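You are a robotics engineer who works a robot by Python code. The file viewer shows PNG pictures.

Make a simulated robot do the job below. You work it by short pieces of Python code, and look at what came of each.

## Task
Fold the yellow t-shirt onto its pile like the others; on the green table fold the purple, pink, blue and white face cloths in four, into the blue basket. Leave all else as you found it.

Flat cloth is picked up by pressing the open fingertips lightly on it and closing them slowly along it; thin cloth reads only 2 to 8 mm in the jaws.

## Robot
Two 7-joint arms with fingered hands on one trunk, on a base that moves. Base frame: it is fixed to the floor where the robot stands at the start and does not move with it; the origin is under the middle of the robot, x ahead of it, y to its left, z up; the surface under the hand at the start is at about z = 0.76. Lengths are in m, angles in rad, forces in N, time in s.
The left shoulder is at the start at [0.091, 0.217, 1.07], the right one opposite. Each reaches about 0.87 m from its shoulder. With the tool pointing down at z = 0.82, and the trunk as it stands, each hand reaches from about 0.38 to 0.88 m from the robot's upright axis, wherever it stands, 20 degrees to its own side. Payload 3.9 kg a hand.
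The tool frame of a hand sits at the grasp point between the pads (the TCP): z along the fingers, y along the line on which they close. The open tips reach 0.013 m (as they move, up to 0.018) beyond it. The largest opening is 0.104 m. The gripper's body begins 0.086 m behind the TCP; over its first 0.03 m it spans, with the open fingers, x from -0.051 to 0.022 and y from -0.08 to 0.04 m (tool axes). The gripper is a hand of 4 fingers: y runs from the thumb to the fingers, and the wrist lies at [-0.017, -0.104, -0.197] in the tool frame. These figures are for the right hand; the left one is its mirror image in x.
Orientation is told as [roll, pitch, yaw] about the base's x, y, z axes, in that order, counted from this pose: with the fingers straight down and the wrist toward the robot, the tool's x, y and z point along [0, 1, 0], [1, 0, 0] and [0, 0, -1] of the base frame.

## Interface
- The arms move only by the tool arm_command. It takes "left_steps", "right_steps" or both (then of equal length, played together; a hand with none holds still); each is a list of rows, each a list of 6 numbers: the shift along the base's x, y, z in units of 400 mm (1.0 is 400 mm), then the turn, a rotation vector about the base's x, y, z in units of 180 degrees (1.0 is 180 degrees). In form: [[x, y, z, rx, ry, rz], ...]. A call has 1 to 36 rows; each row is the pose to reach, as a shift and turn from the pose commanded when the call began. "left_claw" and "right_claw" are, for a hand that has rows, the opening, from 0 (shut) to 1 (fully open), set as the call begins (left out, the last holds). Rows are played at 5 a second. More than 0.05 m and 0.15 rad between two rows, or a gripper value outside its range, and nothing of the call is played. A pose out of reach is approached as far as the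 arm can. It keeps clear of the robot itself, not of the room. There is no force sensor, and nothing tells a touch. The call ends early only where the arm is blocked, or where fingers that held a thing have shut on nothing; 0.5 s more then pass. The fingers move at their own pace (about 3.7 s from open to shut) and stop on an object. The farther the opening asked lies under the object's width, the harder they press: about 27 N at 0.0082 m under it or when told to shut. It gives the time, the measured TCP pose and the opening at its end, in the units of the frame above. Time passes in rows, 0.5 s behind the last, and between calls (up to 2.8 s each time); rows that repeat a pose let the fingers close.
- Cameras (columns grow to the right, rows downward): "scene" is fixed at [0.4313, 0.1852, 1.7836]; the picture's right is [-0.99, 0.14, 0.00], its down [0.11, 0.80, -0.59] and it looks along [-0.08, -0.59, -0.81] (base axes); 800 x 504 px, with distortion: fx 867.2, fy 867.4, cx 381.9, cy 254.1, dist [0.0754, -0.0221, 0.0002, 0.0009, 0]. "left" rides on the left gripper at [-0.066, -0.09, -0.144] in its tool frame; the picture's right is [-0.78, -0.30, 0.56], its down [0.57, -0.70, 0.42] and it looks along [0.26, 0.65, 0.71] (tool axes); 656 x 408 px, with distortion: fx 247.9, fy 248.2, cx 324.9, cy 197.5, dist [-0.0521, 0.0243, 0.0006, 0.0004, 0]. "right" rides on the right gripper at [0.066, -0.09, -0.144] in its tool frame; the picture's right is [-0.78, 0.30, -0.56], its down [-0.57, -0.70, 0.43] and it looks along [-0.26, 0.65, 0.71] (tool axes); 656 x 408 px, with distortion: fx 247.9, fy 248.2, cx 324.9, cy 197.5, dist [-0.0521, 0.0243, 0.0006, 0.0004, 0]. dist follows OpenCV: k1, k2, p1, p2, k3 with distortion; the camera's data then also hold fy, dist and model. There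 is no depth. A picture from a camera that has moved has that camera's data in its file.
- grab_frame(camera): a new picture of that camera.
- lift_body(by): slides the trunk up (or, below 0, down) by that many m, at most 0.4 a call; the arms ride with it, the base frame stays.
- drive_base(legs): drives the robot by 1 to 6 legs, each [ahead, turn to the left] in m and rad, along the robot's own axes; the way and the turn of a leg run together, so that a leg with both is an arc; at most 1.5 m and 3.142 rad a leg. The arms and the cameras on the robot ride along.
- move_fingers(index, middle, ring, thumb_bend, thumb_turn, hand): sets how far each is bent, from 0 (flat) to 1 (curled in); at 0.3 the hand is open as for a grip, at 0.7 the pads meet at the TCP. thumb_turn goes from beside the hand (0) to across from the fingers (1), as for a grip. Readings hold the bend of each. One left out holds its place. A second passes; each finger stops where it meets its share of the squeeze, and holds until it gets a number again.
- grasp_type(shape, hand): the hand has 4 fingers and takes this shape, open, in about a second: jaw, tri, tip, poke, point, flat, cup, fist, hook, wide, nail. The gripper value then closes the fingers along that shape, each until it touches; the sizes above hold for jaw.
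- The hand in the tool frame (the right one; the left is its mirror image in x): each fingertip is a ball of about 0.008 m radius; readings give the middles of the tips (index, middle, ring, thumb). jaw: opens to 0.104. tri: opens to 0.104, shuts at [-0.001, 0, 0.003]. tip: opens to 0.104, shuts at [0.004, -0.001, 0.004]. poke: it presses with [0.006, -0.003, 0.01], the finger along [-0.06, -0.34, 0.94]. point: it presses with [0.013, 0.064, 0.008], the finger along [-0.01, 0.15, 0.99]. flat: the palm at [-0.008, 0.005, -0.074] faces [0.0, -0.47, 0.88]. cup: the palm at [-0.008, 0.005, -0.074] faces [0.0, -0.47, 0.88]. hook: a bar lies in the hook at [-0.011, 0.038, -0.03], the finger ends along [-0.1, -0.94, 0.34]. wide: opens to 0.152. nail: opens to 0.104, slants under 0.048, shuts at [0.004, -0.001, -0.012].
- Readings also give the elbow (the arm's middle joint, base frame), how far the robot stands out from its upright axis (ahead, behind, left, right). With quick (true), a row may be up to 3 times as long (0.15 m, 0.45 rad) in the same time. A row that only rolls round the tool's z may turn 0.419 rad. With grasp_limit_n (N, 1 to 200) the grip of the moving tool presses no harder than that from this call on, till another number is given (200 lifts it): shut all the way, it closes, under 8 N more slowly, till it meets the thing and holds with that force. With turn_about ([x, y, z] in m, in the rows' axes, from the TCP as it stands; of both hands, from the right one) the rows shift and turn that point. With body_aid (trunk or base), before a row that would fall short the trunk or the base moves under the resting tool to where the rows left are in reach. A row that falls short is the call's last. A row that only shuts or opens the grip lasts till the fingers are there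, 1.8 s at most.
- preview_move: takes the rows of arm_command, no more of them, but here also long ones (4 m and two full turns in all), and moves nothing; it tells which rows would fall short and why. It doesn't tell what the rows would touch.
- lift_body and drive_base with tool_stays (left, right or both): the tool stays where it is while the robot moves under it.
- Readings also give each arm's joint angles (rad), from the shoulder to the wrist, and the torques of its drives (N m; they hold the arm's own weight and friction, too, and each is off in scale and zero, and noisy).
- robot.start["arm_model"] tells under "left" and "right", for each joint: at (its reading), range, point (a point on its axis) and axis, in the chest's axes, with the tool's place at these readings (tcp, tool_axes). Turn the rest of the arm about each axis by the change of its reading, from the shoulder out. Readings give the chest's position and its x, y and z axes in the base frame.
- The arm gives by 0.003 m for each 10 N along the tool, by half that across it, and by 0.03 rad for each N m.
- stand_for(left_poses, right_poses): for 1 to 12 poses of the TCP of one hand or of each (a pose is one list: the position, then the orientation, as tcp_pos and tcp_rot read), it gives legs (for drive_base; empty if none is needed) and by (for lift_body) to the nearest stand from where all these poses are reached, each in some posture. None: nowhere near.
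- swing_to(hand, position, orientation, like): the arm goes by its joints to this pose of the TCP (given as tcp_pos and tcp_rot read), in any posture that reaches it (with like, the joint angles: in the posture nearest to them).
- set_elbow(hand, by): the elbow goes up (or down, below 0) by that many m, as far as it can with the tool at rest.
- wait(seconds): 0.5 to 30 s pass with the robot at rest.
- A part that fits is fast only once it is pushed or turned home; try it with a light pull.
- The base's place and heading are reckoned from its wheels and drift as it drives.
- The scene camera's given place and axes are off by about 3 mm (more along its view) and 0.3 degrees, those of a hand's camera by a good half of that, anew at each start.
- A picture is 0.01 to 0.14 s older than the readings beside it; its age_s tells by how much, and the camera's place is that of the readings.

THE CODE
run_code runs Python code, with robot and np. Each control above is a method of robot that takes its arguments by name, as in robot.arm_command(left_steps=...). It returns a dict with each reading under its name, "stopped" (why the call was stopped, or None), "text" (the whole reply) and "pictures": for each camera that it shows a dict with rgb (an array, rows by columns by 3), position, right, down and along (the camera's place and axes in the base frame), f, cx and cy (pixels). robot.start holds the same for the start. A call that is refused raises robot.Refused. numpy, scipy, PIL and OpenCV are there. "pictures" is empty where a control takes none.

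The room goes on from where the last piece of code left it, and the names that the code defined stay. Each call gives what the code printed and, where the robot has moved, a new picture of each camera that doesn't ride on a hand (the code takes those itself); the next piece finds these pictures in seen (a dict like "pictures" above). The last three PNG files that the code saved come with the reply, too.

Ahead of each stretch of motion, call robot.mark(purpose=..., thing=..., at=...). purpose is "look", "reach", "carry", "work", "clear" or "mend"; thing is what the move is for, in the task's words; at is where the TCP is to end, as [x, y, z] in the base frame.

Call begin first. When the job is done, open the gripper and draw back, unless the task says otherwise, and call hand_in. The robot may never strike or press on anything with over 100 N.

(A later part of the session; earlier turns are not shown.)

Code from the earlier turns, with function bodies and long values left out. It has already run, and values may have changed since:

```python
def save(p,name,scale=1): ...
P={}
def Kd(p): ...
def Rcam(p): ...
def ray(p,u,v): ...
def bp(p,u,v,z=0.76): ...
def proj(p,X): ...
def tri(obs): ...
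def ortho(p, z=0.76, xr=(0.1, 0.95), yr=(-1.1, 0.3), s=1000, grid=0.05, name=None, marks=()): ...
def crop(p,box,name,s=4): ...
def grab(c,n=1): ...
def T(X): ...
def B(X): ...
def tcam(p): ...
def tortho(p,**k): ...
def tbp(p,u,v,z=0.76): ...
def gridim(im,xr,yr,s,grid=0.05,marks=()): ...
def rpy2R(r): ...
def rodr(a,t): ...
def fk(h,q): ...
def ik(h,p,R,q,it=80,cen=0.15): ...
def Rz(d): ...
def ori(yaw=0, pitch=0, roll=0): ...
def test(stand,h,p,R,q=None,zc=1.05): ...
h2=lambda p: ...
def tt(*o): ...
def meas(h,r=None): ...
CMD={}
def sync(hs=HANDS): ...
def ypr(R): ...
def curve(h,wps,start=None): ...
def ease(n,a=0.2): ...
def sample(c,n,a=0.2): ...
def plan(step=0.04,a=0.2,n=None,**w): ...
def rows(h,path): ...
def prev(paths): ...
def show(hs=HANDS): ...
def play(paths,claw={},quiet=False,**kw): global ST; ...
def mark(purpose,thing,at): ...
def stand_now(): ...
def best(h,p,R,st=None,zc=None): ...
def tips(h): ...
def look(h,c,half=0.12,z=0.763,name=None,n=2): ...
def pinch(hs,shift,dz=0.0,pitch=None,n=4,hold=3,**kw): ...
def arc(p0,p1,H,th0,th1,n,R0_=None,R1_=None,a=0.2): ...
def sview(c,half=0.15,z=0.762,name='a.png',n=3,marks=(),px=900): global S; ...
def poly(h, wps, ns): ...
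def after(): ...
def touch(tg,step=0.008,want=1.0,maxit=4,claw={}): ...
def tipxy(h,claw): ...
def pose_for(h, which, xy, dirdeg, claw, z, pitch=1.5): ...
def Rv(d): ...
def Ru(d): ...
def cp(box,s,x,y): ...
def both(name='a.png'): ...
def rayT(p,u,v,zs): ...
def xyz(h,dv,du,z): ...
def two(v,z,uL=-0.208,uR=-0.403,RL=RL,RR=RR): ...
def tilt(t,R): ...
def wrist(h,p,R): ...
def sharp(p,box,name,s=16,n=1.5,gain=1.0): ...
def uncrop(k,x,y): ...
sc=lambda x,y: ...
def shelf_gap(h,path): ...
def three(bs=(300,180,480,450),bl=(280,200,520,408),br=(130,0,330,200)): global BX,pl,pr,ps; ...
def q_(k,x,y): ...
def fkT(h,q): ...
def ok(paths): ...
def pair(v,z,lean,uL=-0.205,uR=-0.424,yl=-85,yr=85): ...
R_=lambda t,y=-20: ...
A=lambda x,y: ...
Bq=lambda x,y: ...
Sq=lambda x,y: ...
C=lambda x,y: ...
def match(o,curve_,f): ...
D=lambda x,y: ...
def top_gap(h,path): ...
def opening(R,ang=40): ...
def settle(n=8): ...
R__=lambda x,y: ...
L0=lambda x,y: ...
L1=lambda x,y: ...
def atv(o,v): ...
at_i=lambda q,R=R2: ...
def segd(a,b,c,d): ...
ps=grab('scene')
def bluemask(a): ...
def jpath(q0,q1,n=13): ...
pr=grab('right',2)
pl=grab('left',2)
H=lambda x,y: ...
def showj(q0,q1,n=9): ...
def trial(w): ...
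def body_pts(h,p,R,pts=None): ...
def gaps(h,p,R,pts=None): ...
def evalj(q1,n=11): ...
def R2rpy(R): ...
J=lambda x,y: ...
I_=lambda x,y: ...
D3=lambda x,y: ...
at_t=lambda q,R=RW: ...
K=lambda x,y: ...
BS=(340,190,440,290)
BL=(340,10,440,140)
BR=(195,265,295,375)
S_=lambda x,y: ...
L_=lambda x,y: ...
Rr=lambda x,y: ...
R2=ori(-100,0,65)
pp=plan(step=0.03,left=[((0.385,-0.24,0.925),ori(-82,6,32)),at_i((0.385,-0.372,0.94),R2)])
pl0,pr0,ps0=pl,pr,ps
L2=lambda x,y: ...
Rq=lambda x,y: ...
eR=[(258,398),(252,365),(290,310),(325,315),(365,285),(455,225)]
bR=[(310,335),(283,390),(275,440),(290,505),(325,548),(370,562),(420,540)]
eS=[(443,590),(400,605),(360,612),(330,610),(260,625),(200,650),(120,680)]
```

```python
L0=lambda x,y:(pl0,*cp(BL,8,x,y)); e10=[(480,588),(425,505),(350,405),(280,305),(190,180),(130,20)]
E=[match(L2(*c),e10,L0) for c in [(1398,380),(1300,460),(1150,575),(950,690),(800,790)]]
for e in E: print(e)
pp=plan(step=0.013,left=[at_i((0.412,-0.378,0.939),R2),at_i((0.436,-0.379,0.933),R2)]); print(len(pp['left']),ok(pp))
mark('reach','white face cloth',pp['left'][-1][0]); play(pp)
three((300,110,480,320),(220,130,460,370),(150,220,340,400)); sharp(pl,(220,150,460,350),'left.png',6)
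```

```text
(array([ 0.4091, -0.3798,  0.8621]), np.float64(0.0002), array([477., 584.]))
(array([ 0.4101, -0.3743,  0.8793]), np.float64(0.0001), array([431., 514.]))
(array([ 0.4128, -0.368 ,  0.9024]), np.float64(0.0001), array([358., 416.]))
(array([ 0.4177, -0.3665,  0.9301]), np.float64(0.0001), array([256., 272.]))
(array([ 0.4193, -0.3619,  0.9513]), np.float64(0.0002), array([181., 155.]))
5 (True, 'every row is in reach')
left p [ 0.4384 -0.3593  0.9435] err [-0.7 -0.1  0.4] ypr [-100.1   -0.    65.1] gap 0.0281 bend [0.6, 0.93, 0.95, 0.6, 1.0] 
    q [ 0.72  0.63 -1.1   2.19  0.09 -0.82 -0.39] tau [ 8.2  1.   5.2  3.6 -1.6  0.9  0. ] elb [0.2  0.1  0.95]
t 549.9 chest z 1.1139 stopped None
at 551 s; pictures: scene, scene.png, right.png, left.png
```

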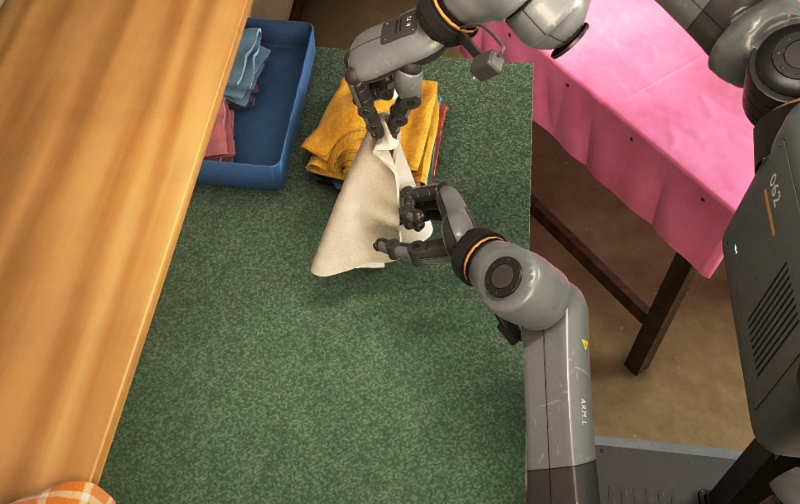

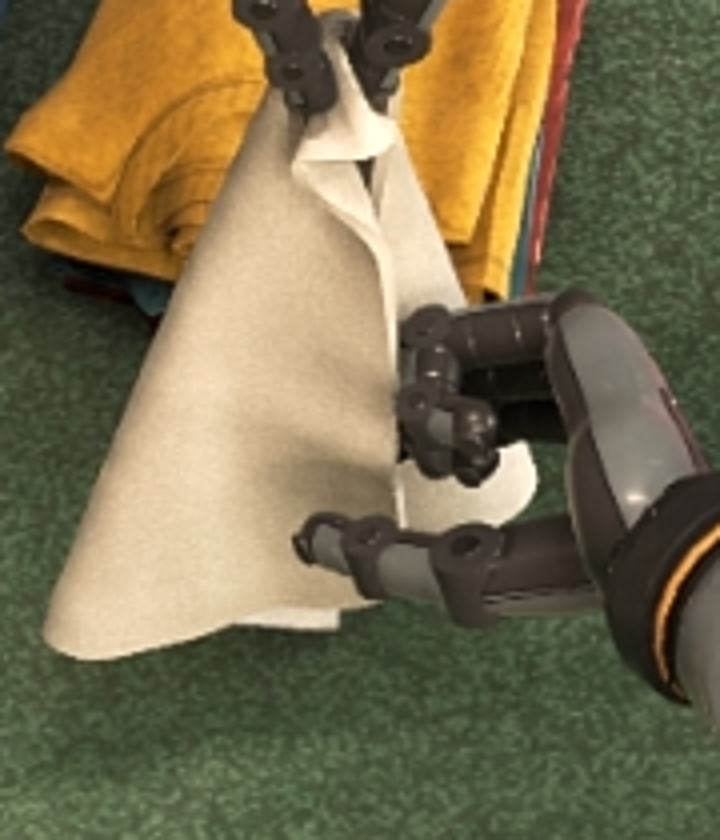

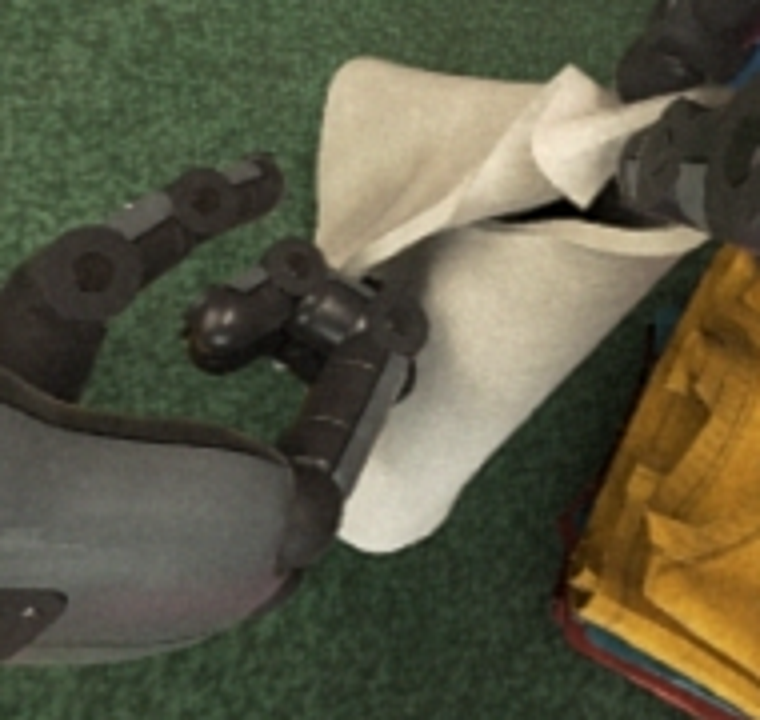

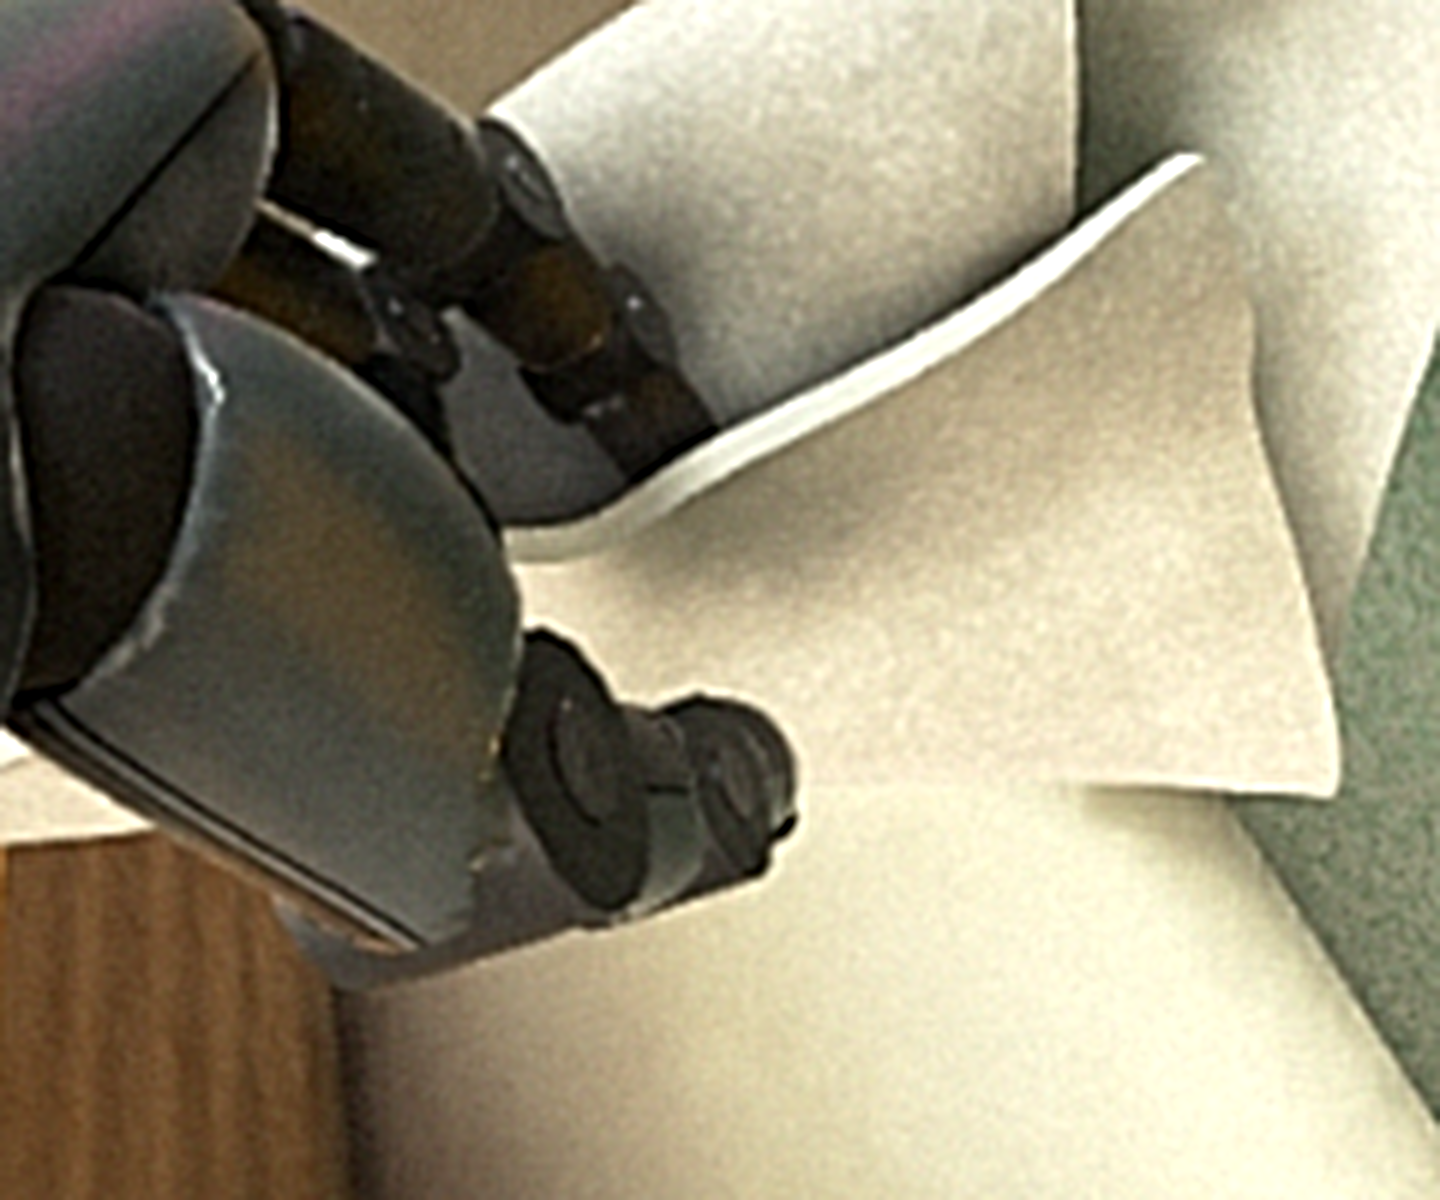

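```python
pp=plan(step=0.014,left=[at_i((0.44,-0.375,0.905),R2),at_i((0.438,-0.376,0.876),R2)]); print(len(pp['left']),ok(pp))
mark('reach','white face cloth',pp['left'][-1][0]); play(pp)
three((300,110,480,320),(220,130,460,370),(150,220,340,400)); sharp(pl,(220,150,460,350),'left.png',6)
```

```text
5 (True, 'every row is in reach')
left p [ 0.4402 -0.3564  0.8866] err [-1.  -0.3  0.5] ypr [-100.1   -0.    65.1] gap 0.0281 bend [0.6, 0.93, 0.95, 0.6, 1.0] 
    q [ 0.61  0.61 -1.14  2.09 -0.04 -0.7  -0.39] tau [ 8.6  0.2  4.7  4.3 -1.4  0.9  0.1] elb [0.17 0.1  0.92]
t 552.3 chest z 1.1139 stopped None
at 553 s; pictures: scene, scene.png, right.png, left.png
```

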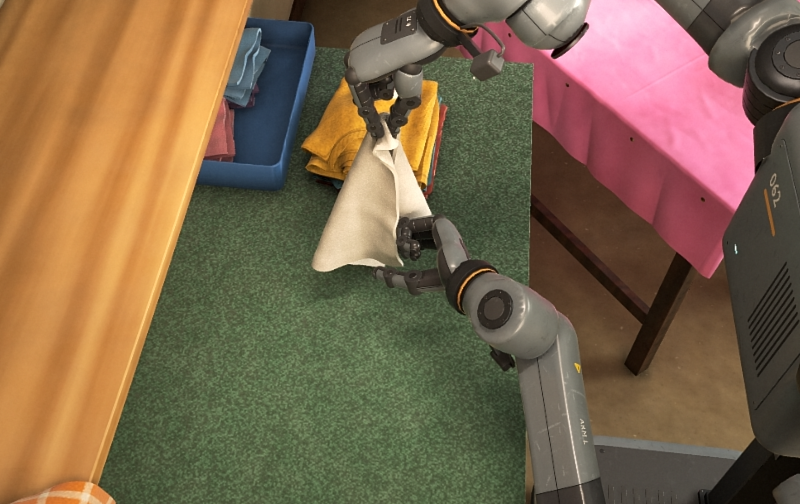

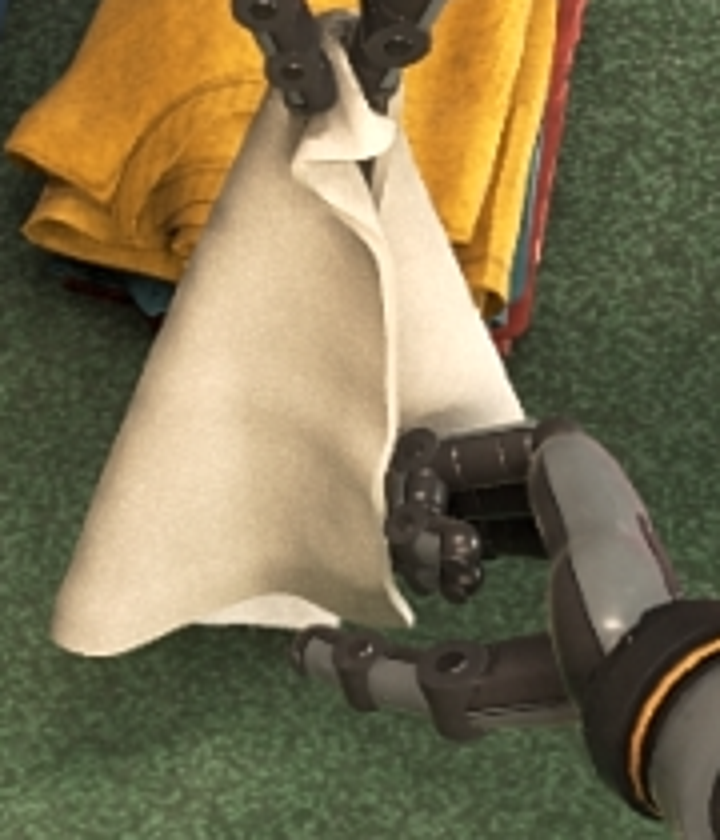

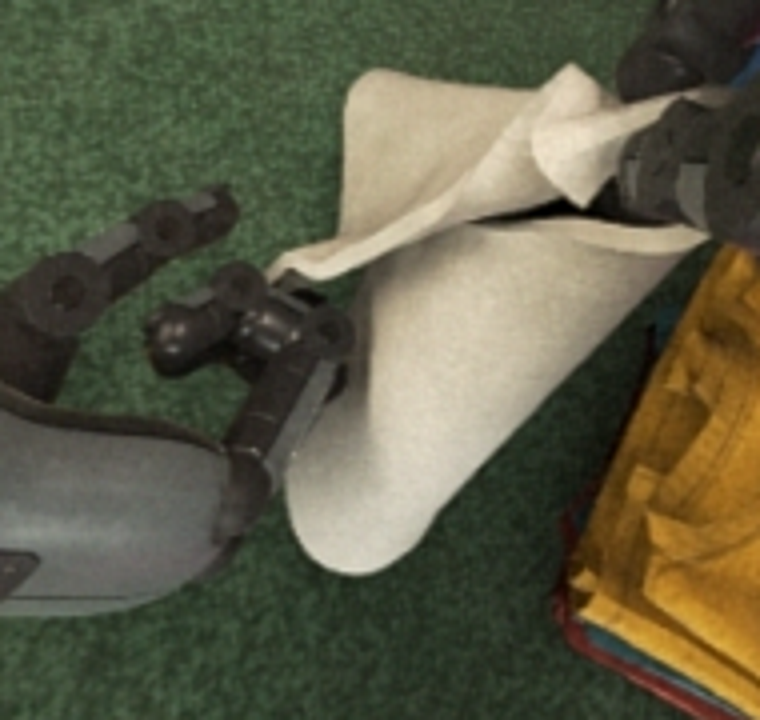

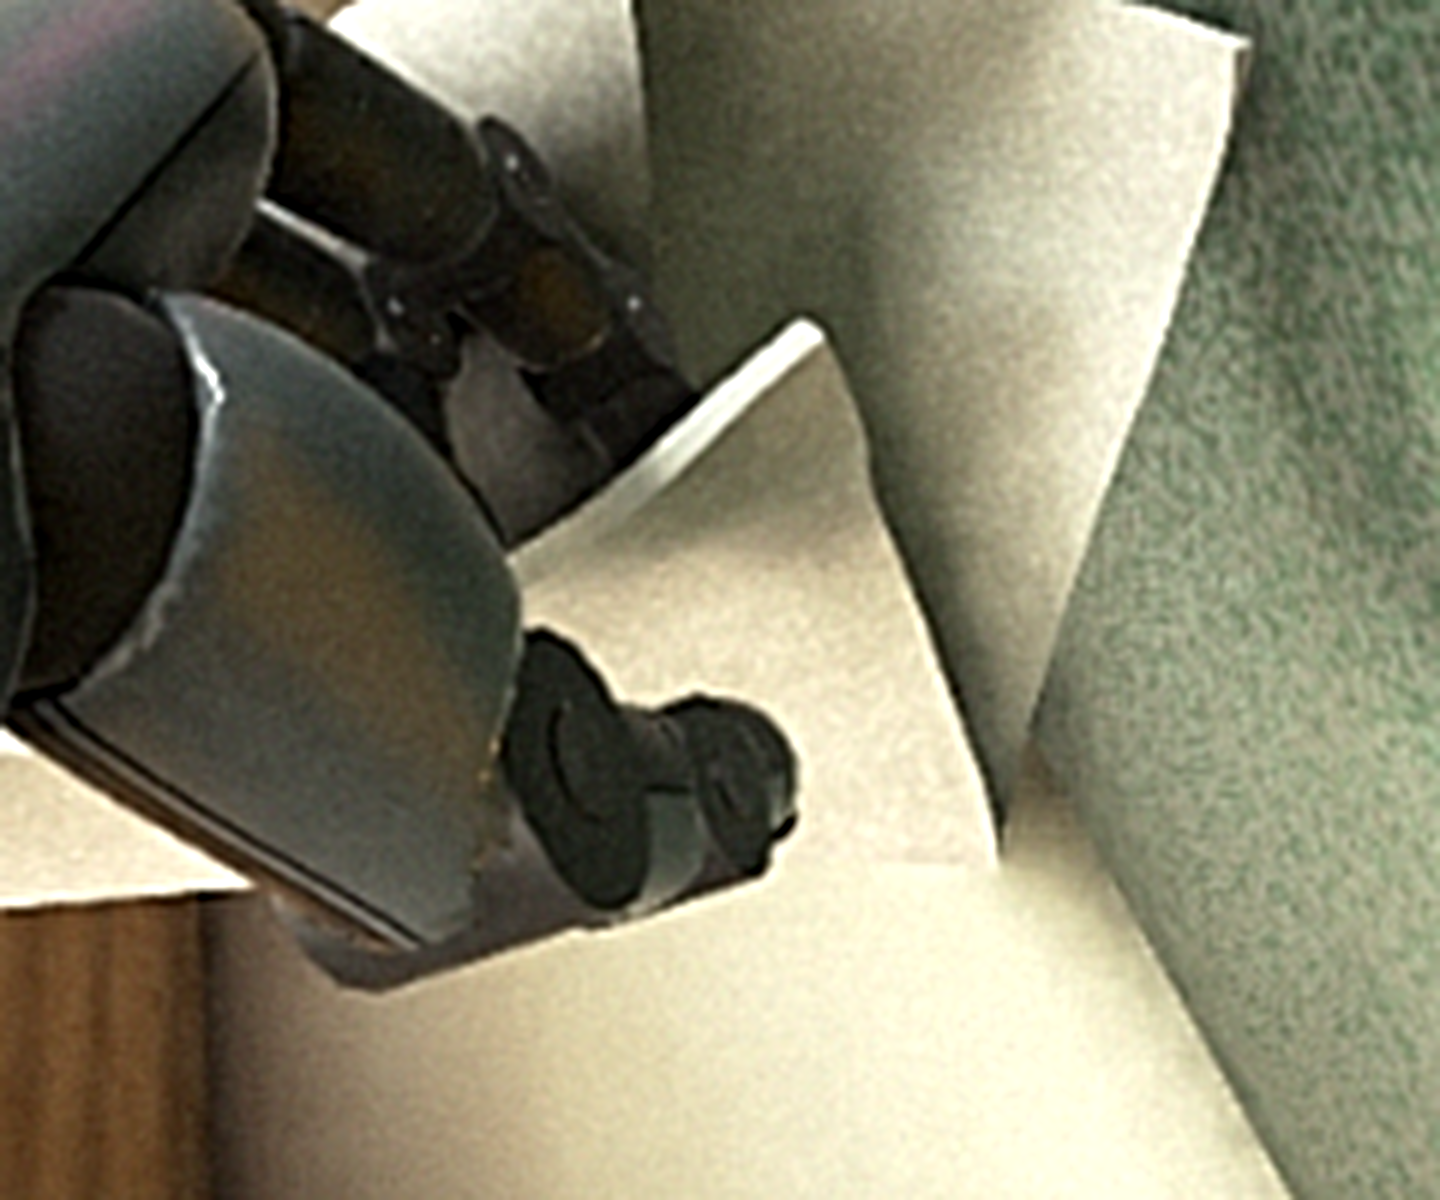

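```python
L3=lambda x,y:(pl,*cp((220,150,460,350),6,x,y)); Sq=lambda x,y:q_('s',x,y)
c=tt(L3(810,322),Sq(412,624)); print(c); ti=tips('left')[0]; print(ti)
for cc in [(700,410),(600,500),(520,555)]: print('e1',match(L3(*cc),[(412,624),(395,590),(383,540),(380,490),(392,430)],Sq))
for cc in [(860,420),(890,530),(940,670)]: print('low',match(L3(*cc),[(412,626),(380,620),(330,602),(270,593),(200,620)],Sq))
```

```text
(array([ 0.4199, -0.3716,  0.8594]), array([0.0022, 0.0022]))
[ 0.436  -0.3767  0.8775]
e1 (array([ 0.4184, -0.3611,  0.8757]), np.float64(0.0011), array([412., 624.]))
e1 (array([ 0.4174, -0.3518,  0.8895]), np.float64(0.0005), array([412., 624.]))
e1 (array([ 0.4183, -0.3486,  0.8992]), np.float64(0.0), array([408., 615.]))
low (array([ 0.4587, -0.3871,  0.8503]), np.float64(0.0), array([295., 597.]))
low (array([ 0.4776, -0.3813,  0.8504]), np.float64(0.0001), array([237., 606.]))
low (array([ 0.49  , -0.3678,  0.853 ]), np.float64(0.0038), array([200., 620.]))
at 553 s; pictures: none, as the robot has not moved
```

```python
mark('reach','white face cloth',CMD['left'][0]); pinch(['left'],0.008,dz=-0.008,n=3,hold=4,grasp_limit_n=12)
three((300,110,480,320),(220,130,460,370),(150,220,340,400)); sharp(pl,(220,150,460,350),'left.png',6)
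print(np.linalg.norm(meas('left')[0]-meas('right')[0]))
```

```text
left p [ 0.4389 -0.3644  0.8785] err [-0.8 -0.4  0.4] ypr [-100.1   -0.    65.1] gap 0.0 bend [0.67, 0.94, 0.96, 0.7, 1.0] 
    q [ 0.6   0.58 -1.15  2.06 -0.07 -0.7  -0.39] tau [ 8.2  0.1  5.   3.3 -1.4  1.   0.1] elb [0.17 0.09 0.91]
t 554.6 chest z 1.1139 stopped None
0.22360201251330464
at 555 s; pictures: scene, scene.png, right.png, left.png
```

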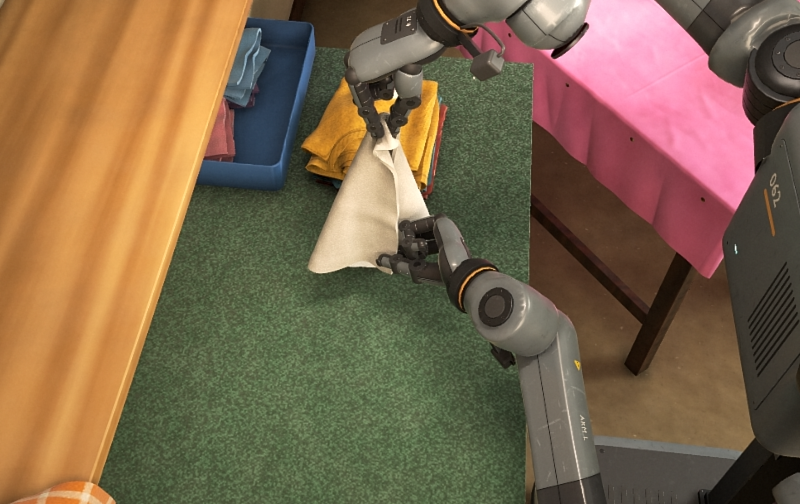

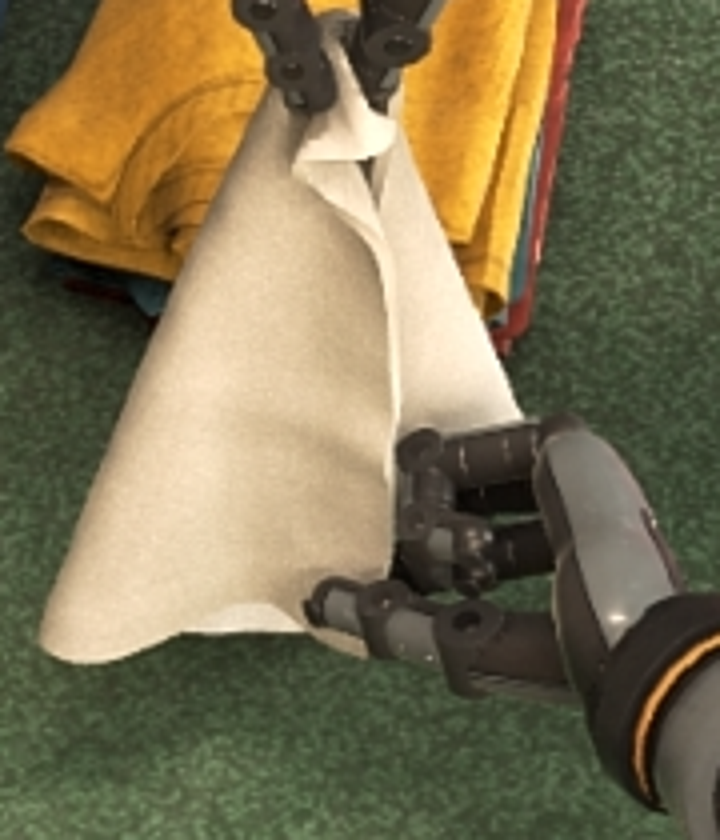

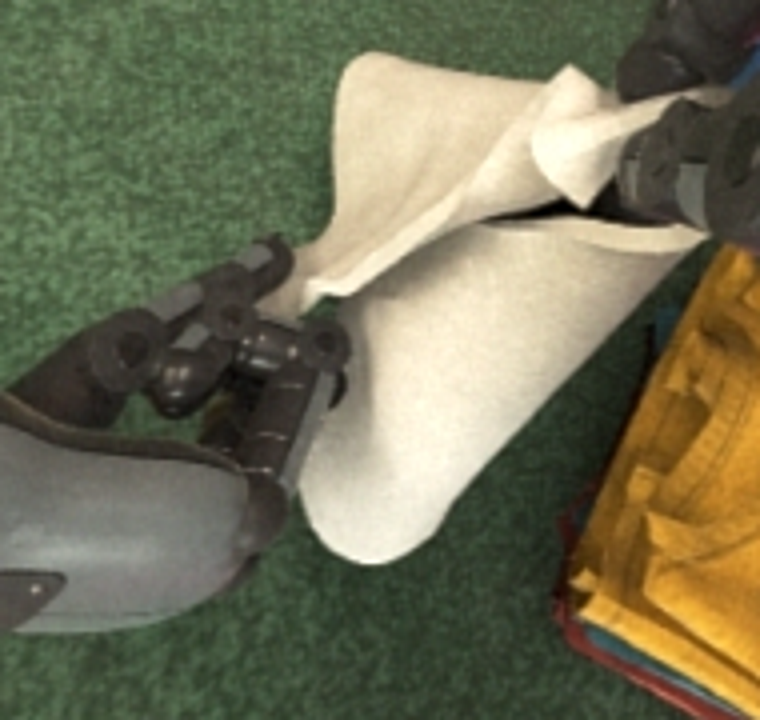

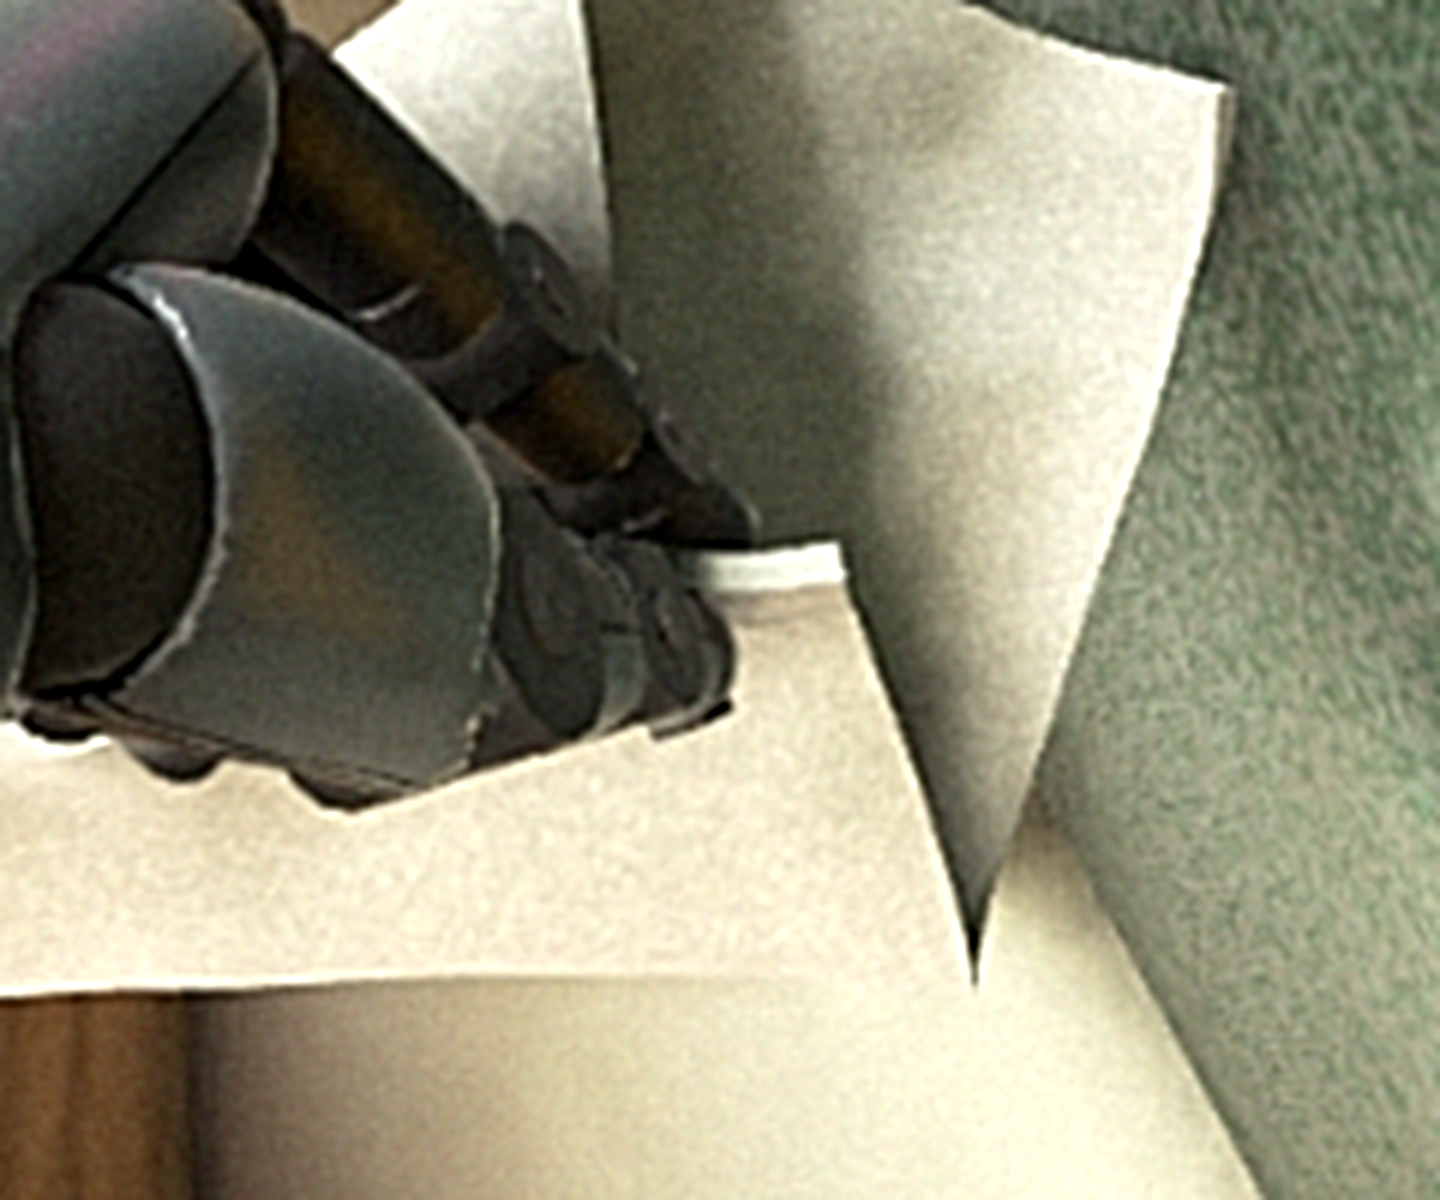

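```python
RLs=ori(-112,-20,28); RRs=ori(8,0,32)
pp=plan(n=18,left=[((0.425,-0.29,0.915),ori(-104,-6,54)),((0.405,-0.232,0.975),ori(-108,-13,40)),((0.385,-0.205,1.05),RLs)],
        right=[((0.42,-0.408,1.085),ori(4,0,15)),((0.385,-0.426,1.05),RRs)])
print(ok(pp)); print([round(float(np.linalg.norm(l[0]-r[0])),3) for l,r in zip(pp['left'],pp['right'])])
d=max(float(np.linalg.norm(l[0]-r[0])) for l,r in zip(pp['left'],pp['right']))
if ok(pp)[0] and d<0.2255:
    mark('work','white face cloth',(0.385,-0.205,1.05)); play(pp)
    settle(4); both('a.png'); ps=grab('scene'); crop(ps,(290,100,550,470),'scene.png',3)
```

```text
(True, 'every row is in reach')
[0.223, 0.22, 0.218, 0.215, 0.212, 0.21, 0.208, 0.207, 0.207, 0.208, 0.208, 0.208, 0.21, 0.212, 0.215, 0.217, 0.22, 0.221]
left p [ 0.3841 -0.2051  1.0508] err [-0.9 -0.1  0.8] ypr [-111.9  -19.7   28. ] gap 0.0 bend [0.67, 1.0, 1.0, 0.7, 1.0] 
    q [ 1.32  1.18 -0.81  2.34  1.71 -1.3  -0.7 ] tau [ 8.8  2.8  6.4 -1.6 -1.5  0.7  0.1] elb [0.21 0.18 1.16]
right p [ 0.3839 -0.4261  1.0501] err [-1.1 -0.1  0.1] ypr [ 8.   0.1 31.9] gap 0.0 bend [0.69, 1.0, 1.0, 0.7, 1.0] 
    q [ 0.74  2.08 -0.5   2.47  2.05 -0.57  0.83] tau [ 8.3  5.1  8.2 -4.7 -0.6  1.1 -0.1] elb [-0.01 -0.73  1.25]
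t 559.4 chest z 1.1142 stopped None
at 562 s; pictures: scene, a.png, scene.png
```

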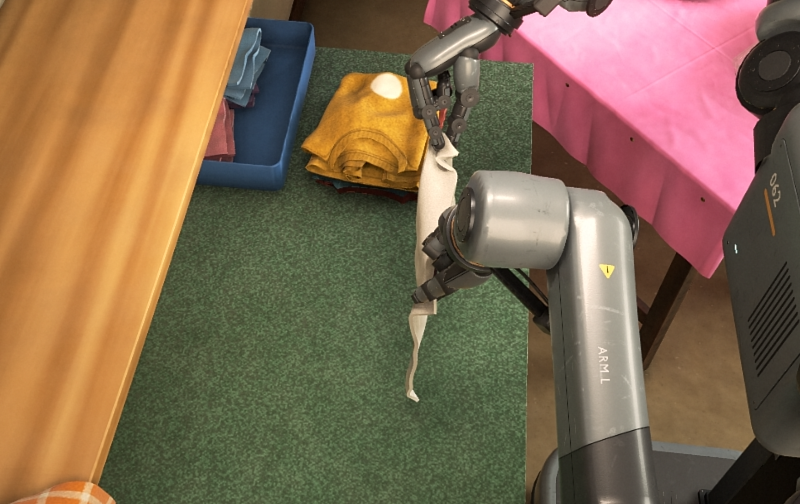

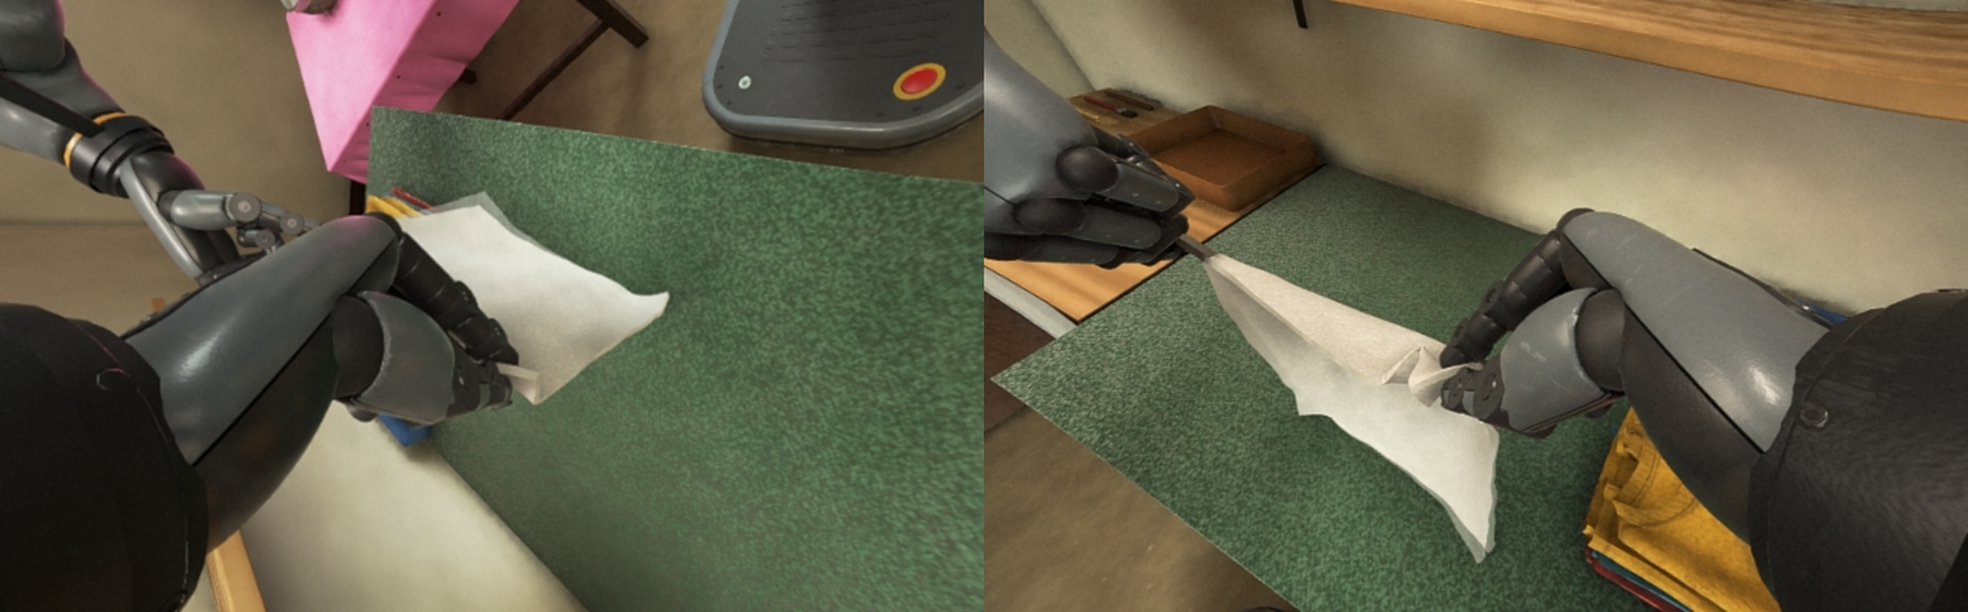

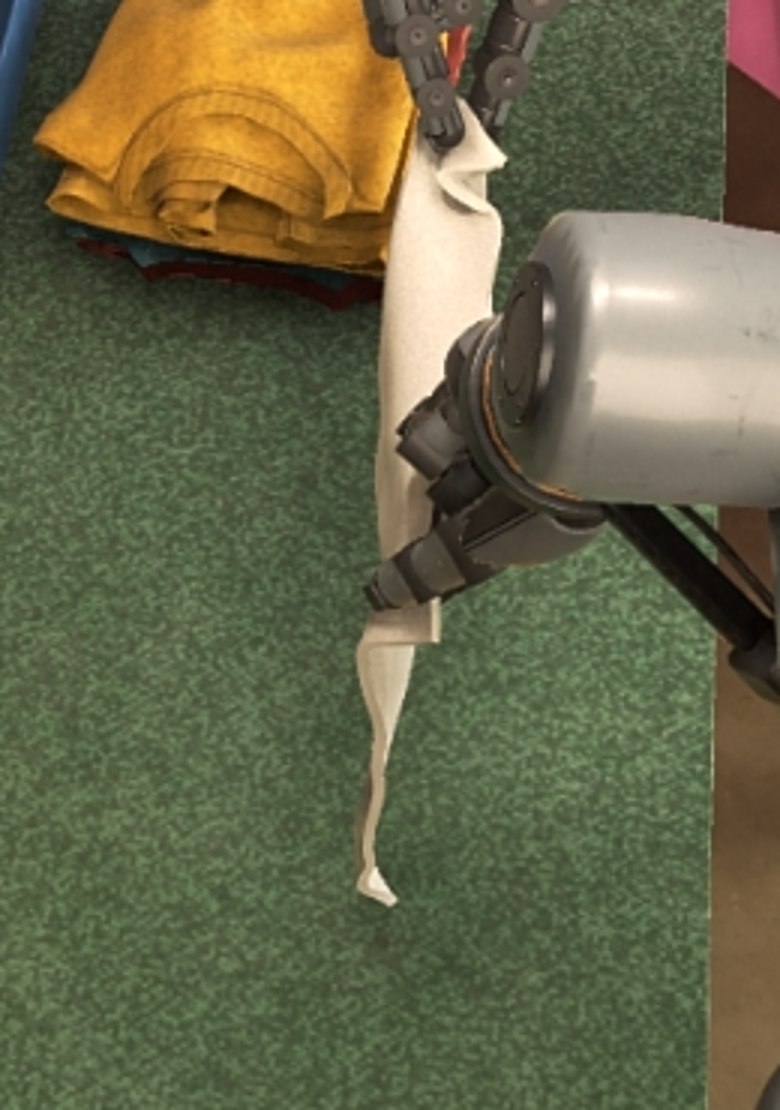

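```python
show()
three((300,200,620,504),(0,0,656,408),(0,0,656,408))
```

```text
left p [ 0.3841 -0.2051  1.0508] err [-0.9 -0.1  0.8] ypr [-111.9  -19.7   28. ] gap 0.0 bend [0.67, 1.0, 1.0, 0.7, 1.0] 
    q [ 1.32  1.18 -0.81  2.34  1.71 -1.3  -0.7 ] tau [ 8.8  2.8  6.4 -1.6 -1.5  0.7  0.1] elb [0.21 0.18 1.16]
right p [ 0.3839 -0.4261  1.0501] err [-1.1 -0.1  0.1] ypr [ 8.   0.1 31.9] gap 0.0 bend [0.69, 1.0, 1.0, 0.7, 1.0] 
    q [ 0.74  2.08 -0.5   2.47  2.05 -0.57  0.83] tau [ 8.3  5.1  8.2 -4.7 -0.6  1.1 -0.1] elb [-0.01 -0.73  1.25]
t 559.4 chest z 1.1142 stopped None
at 563 s; pictures: scene.png
```

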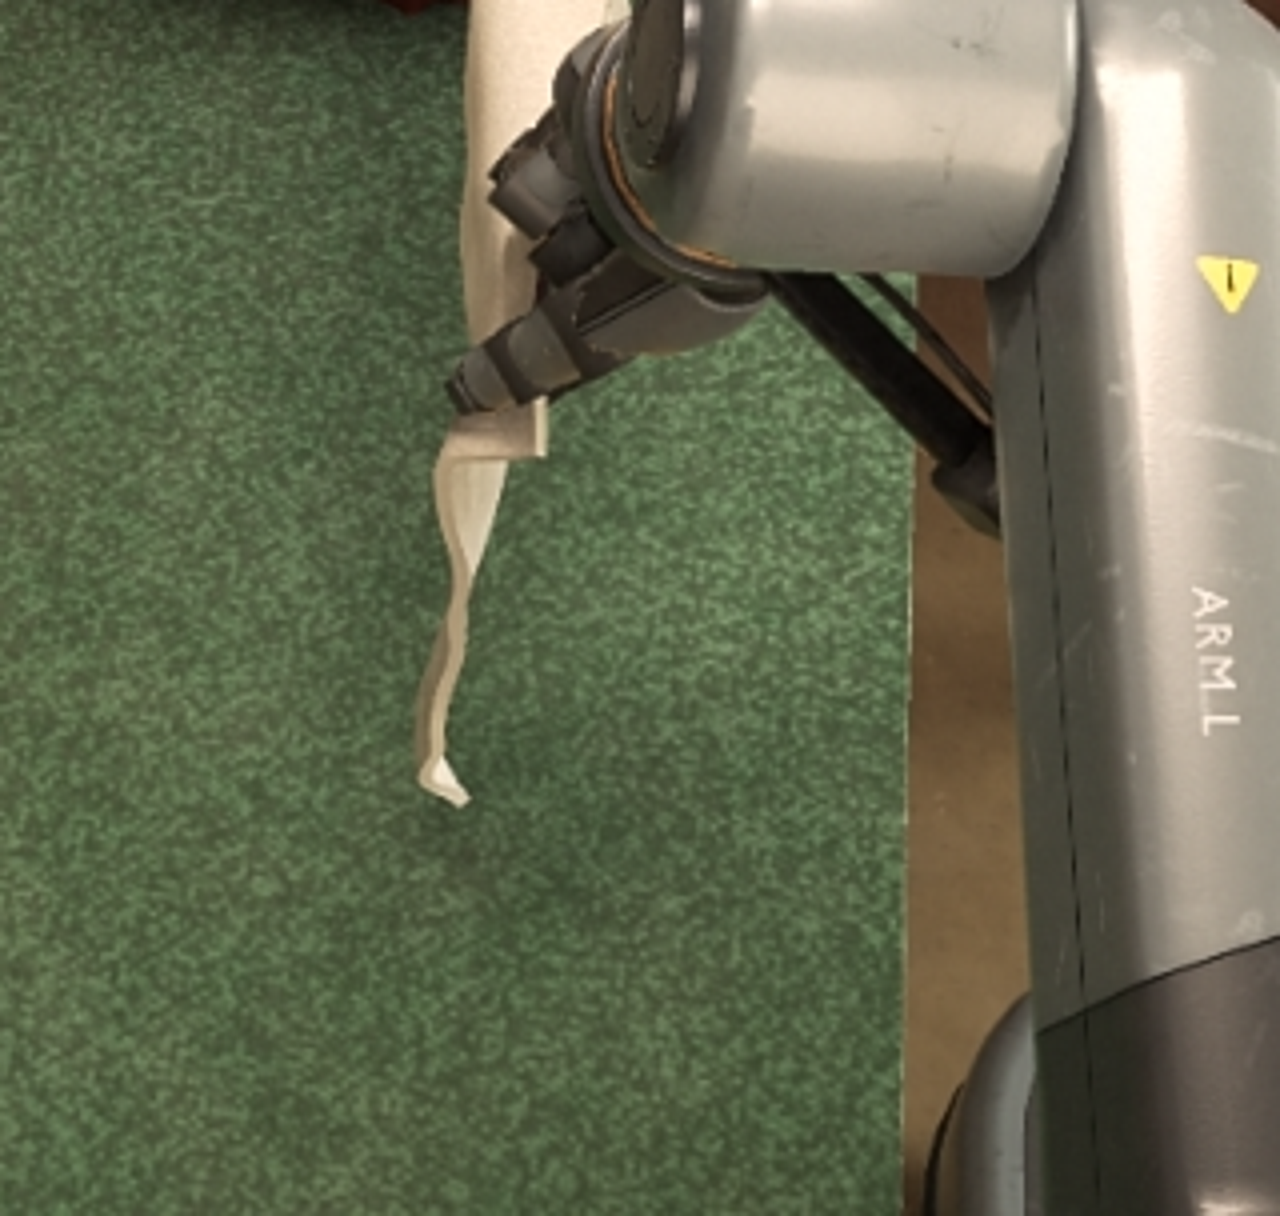

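```python
import os,glob,time
for f in sorted(glob.glob('*.png'),key=os.path.getmtime)[-6:]:
    from PIL import Image
    print(f, Image.open(f).size, time.time()-os.path.getmtime(f))
both('a.png')
```

```text
pG.png (990, 1107) 582.3306360244751
pA.png (1300, 950) 581.6349544525146
a.png (1968, 612) 49.63499164581299
scene.png (1280, 1216) 11.443021535873413
left.png (2624, 1632) 10.13504672050476
right.png (2624, 1632) 8.535068273544312
at 563 s; pictures: a.png
```

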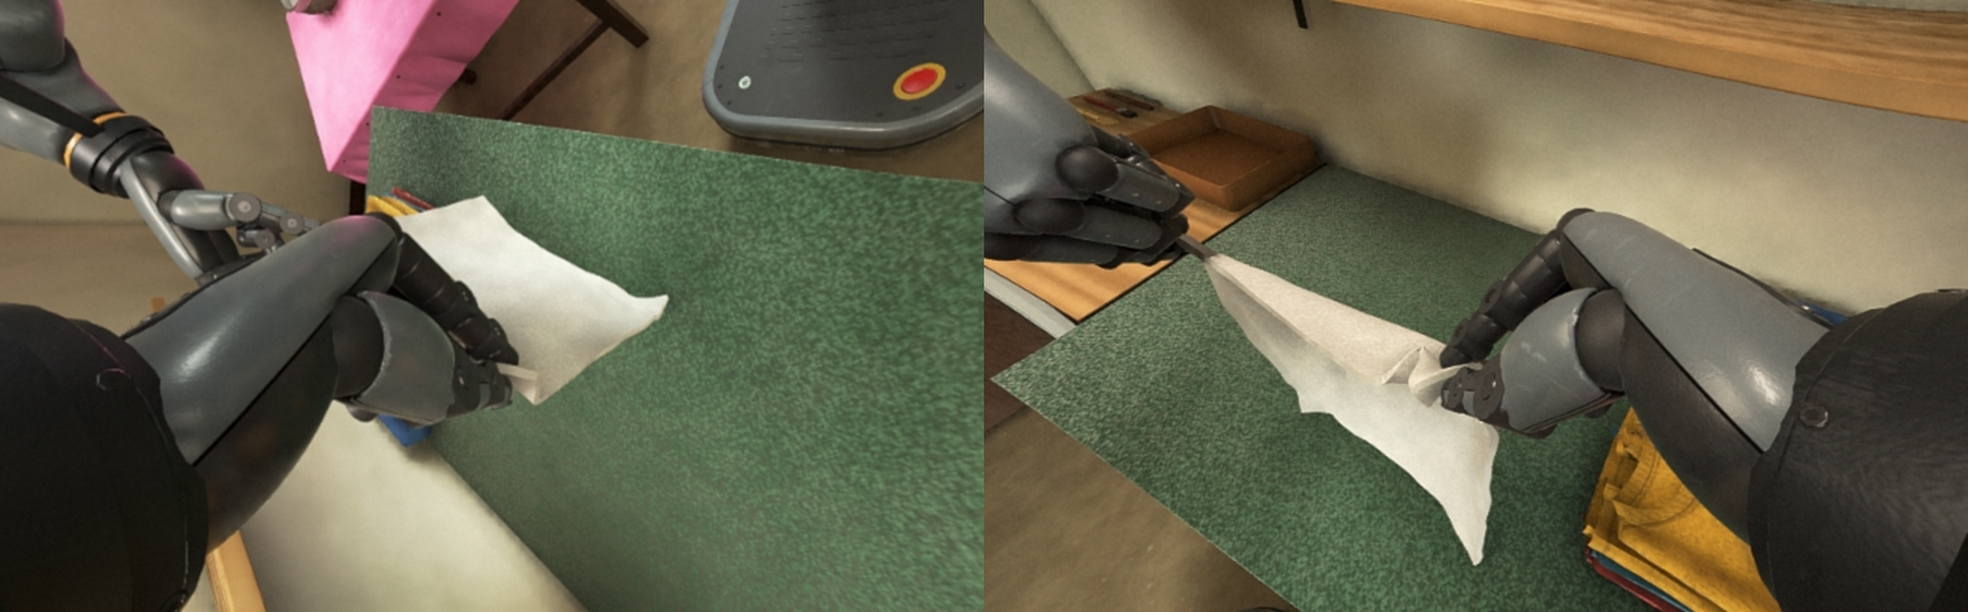

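```python
print(q_('s',465,803)[1:] if isinstance(q_('s',465,803),tuple) else type(q_('s',465,803)))
print('LL', tt((P['left'],444.7,198),(P['right'],212,274.7)))
print('LL3', tt((P['left'],444.7,198),(P['right'],212,274.7),q_('s',465,803)))
print('LR', tt((P['left'],322.7,130.7),(P['right'],329.3,376.7)))
print(CMD)
print(T(np.array([0.,0,0])), B(np.array([0.,0,0])))
```

```text
(415.875, 400.375)
LL (array([ 0.3926, -0.2188,  0.7753]), array([0.0001, 0.0001]))
LL3 (array([ 0.3893, -0.2201,  0.7807]), array([0.0034, 0.0027, 0.0043]))
LR (array([ 0.3446, -0.4704,  0.8132]), array([0.0008, 0.0008]))
{'left': (array([ 0.385, -0.205,  1.05 ]), array([[ 0.7585, -0.352 ,  0.5484],
       [-0.4796, -0.8713,  0.1041],
       [ 0.4412, -0.342 , -0.8297]])), 'right': (array([ 0.385, -0.426,  1.05 ]), array([[-0.118 ,  0.9903, -0.0738],
       [ 0.8398,  0.1392,  0.5248],
       [ 0.5299,  0.    , -0.848 ]]))}
[0. 0. 0.] [0. 0. 0.]
at 563 s; pictures: none, as the robot has not moved
```

```python
pr=grab('right',3); pl=grab('left',3)
sharp(pr,(240,200,360,300),'a.png',s=10)
sharp(pl,(290,210,390,290),'b.png',s=10)
sharp(pr,(110,130,230,230),'c.png',s=9)
```

```text
at 563 s; pictures: a.png, b.png, c.png
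```

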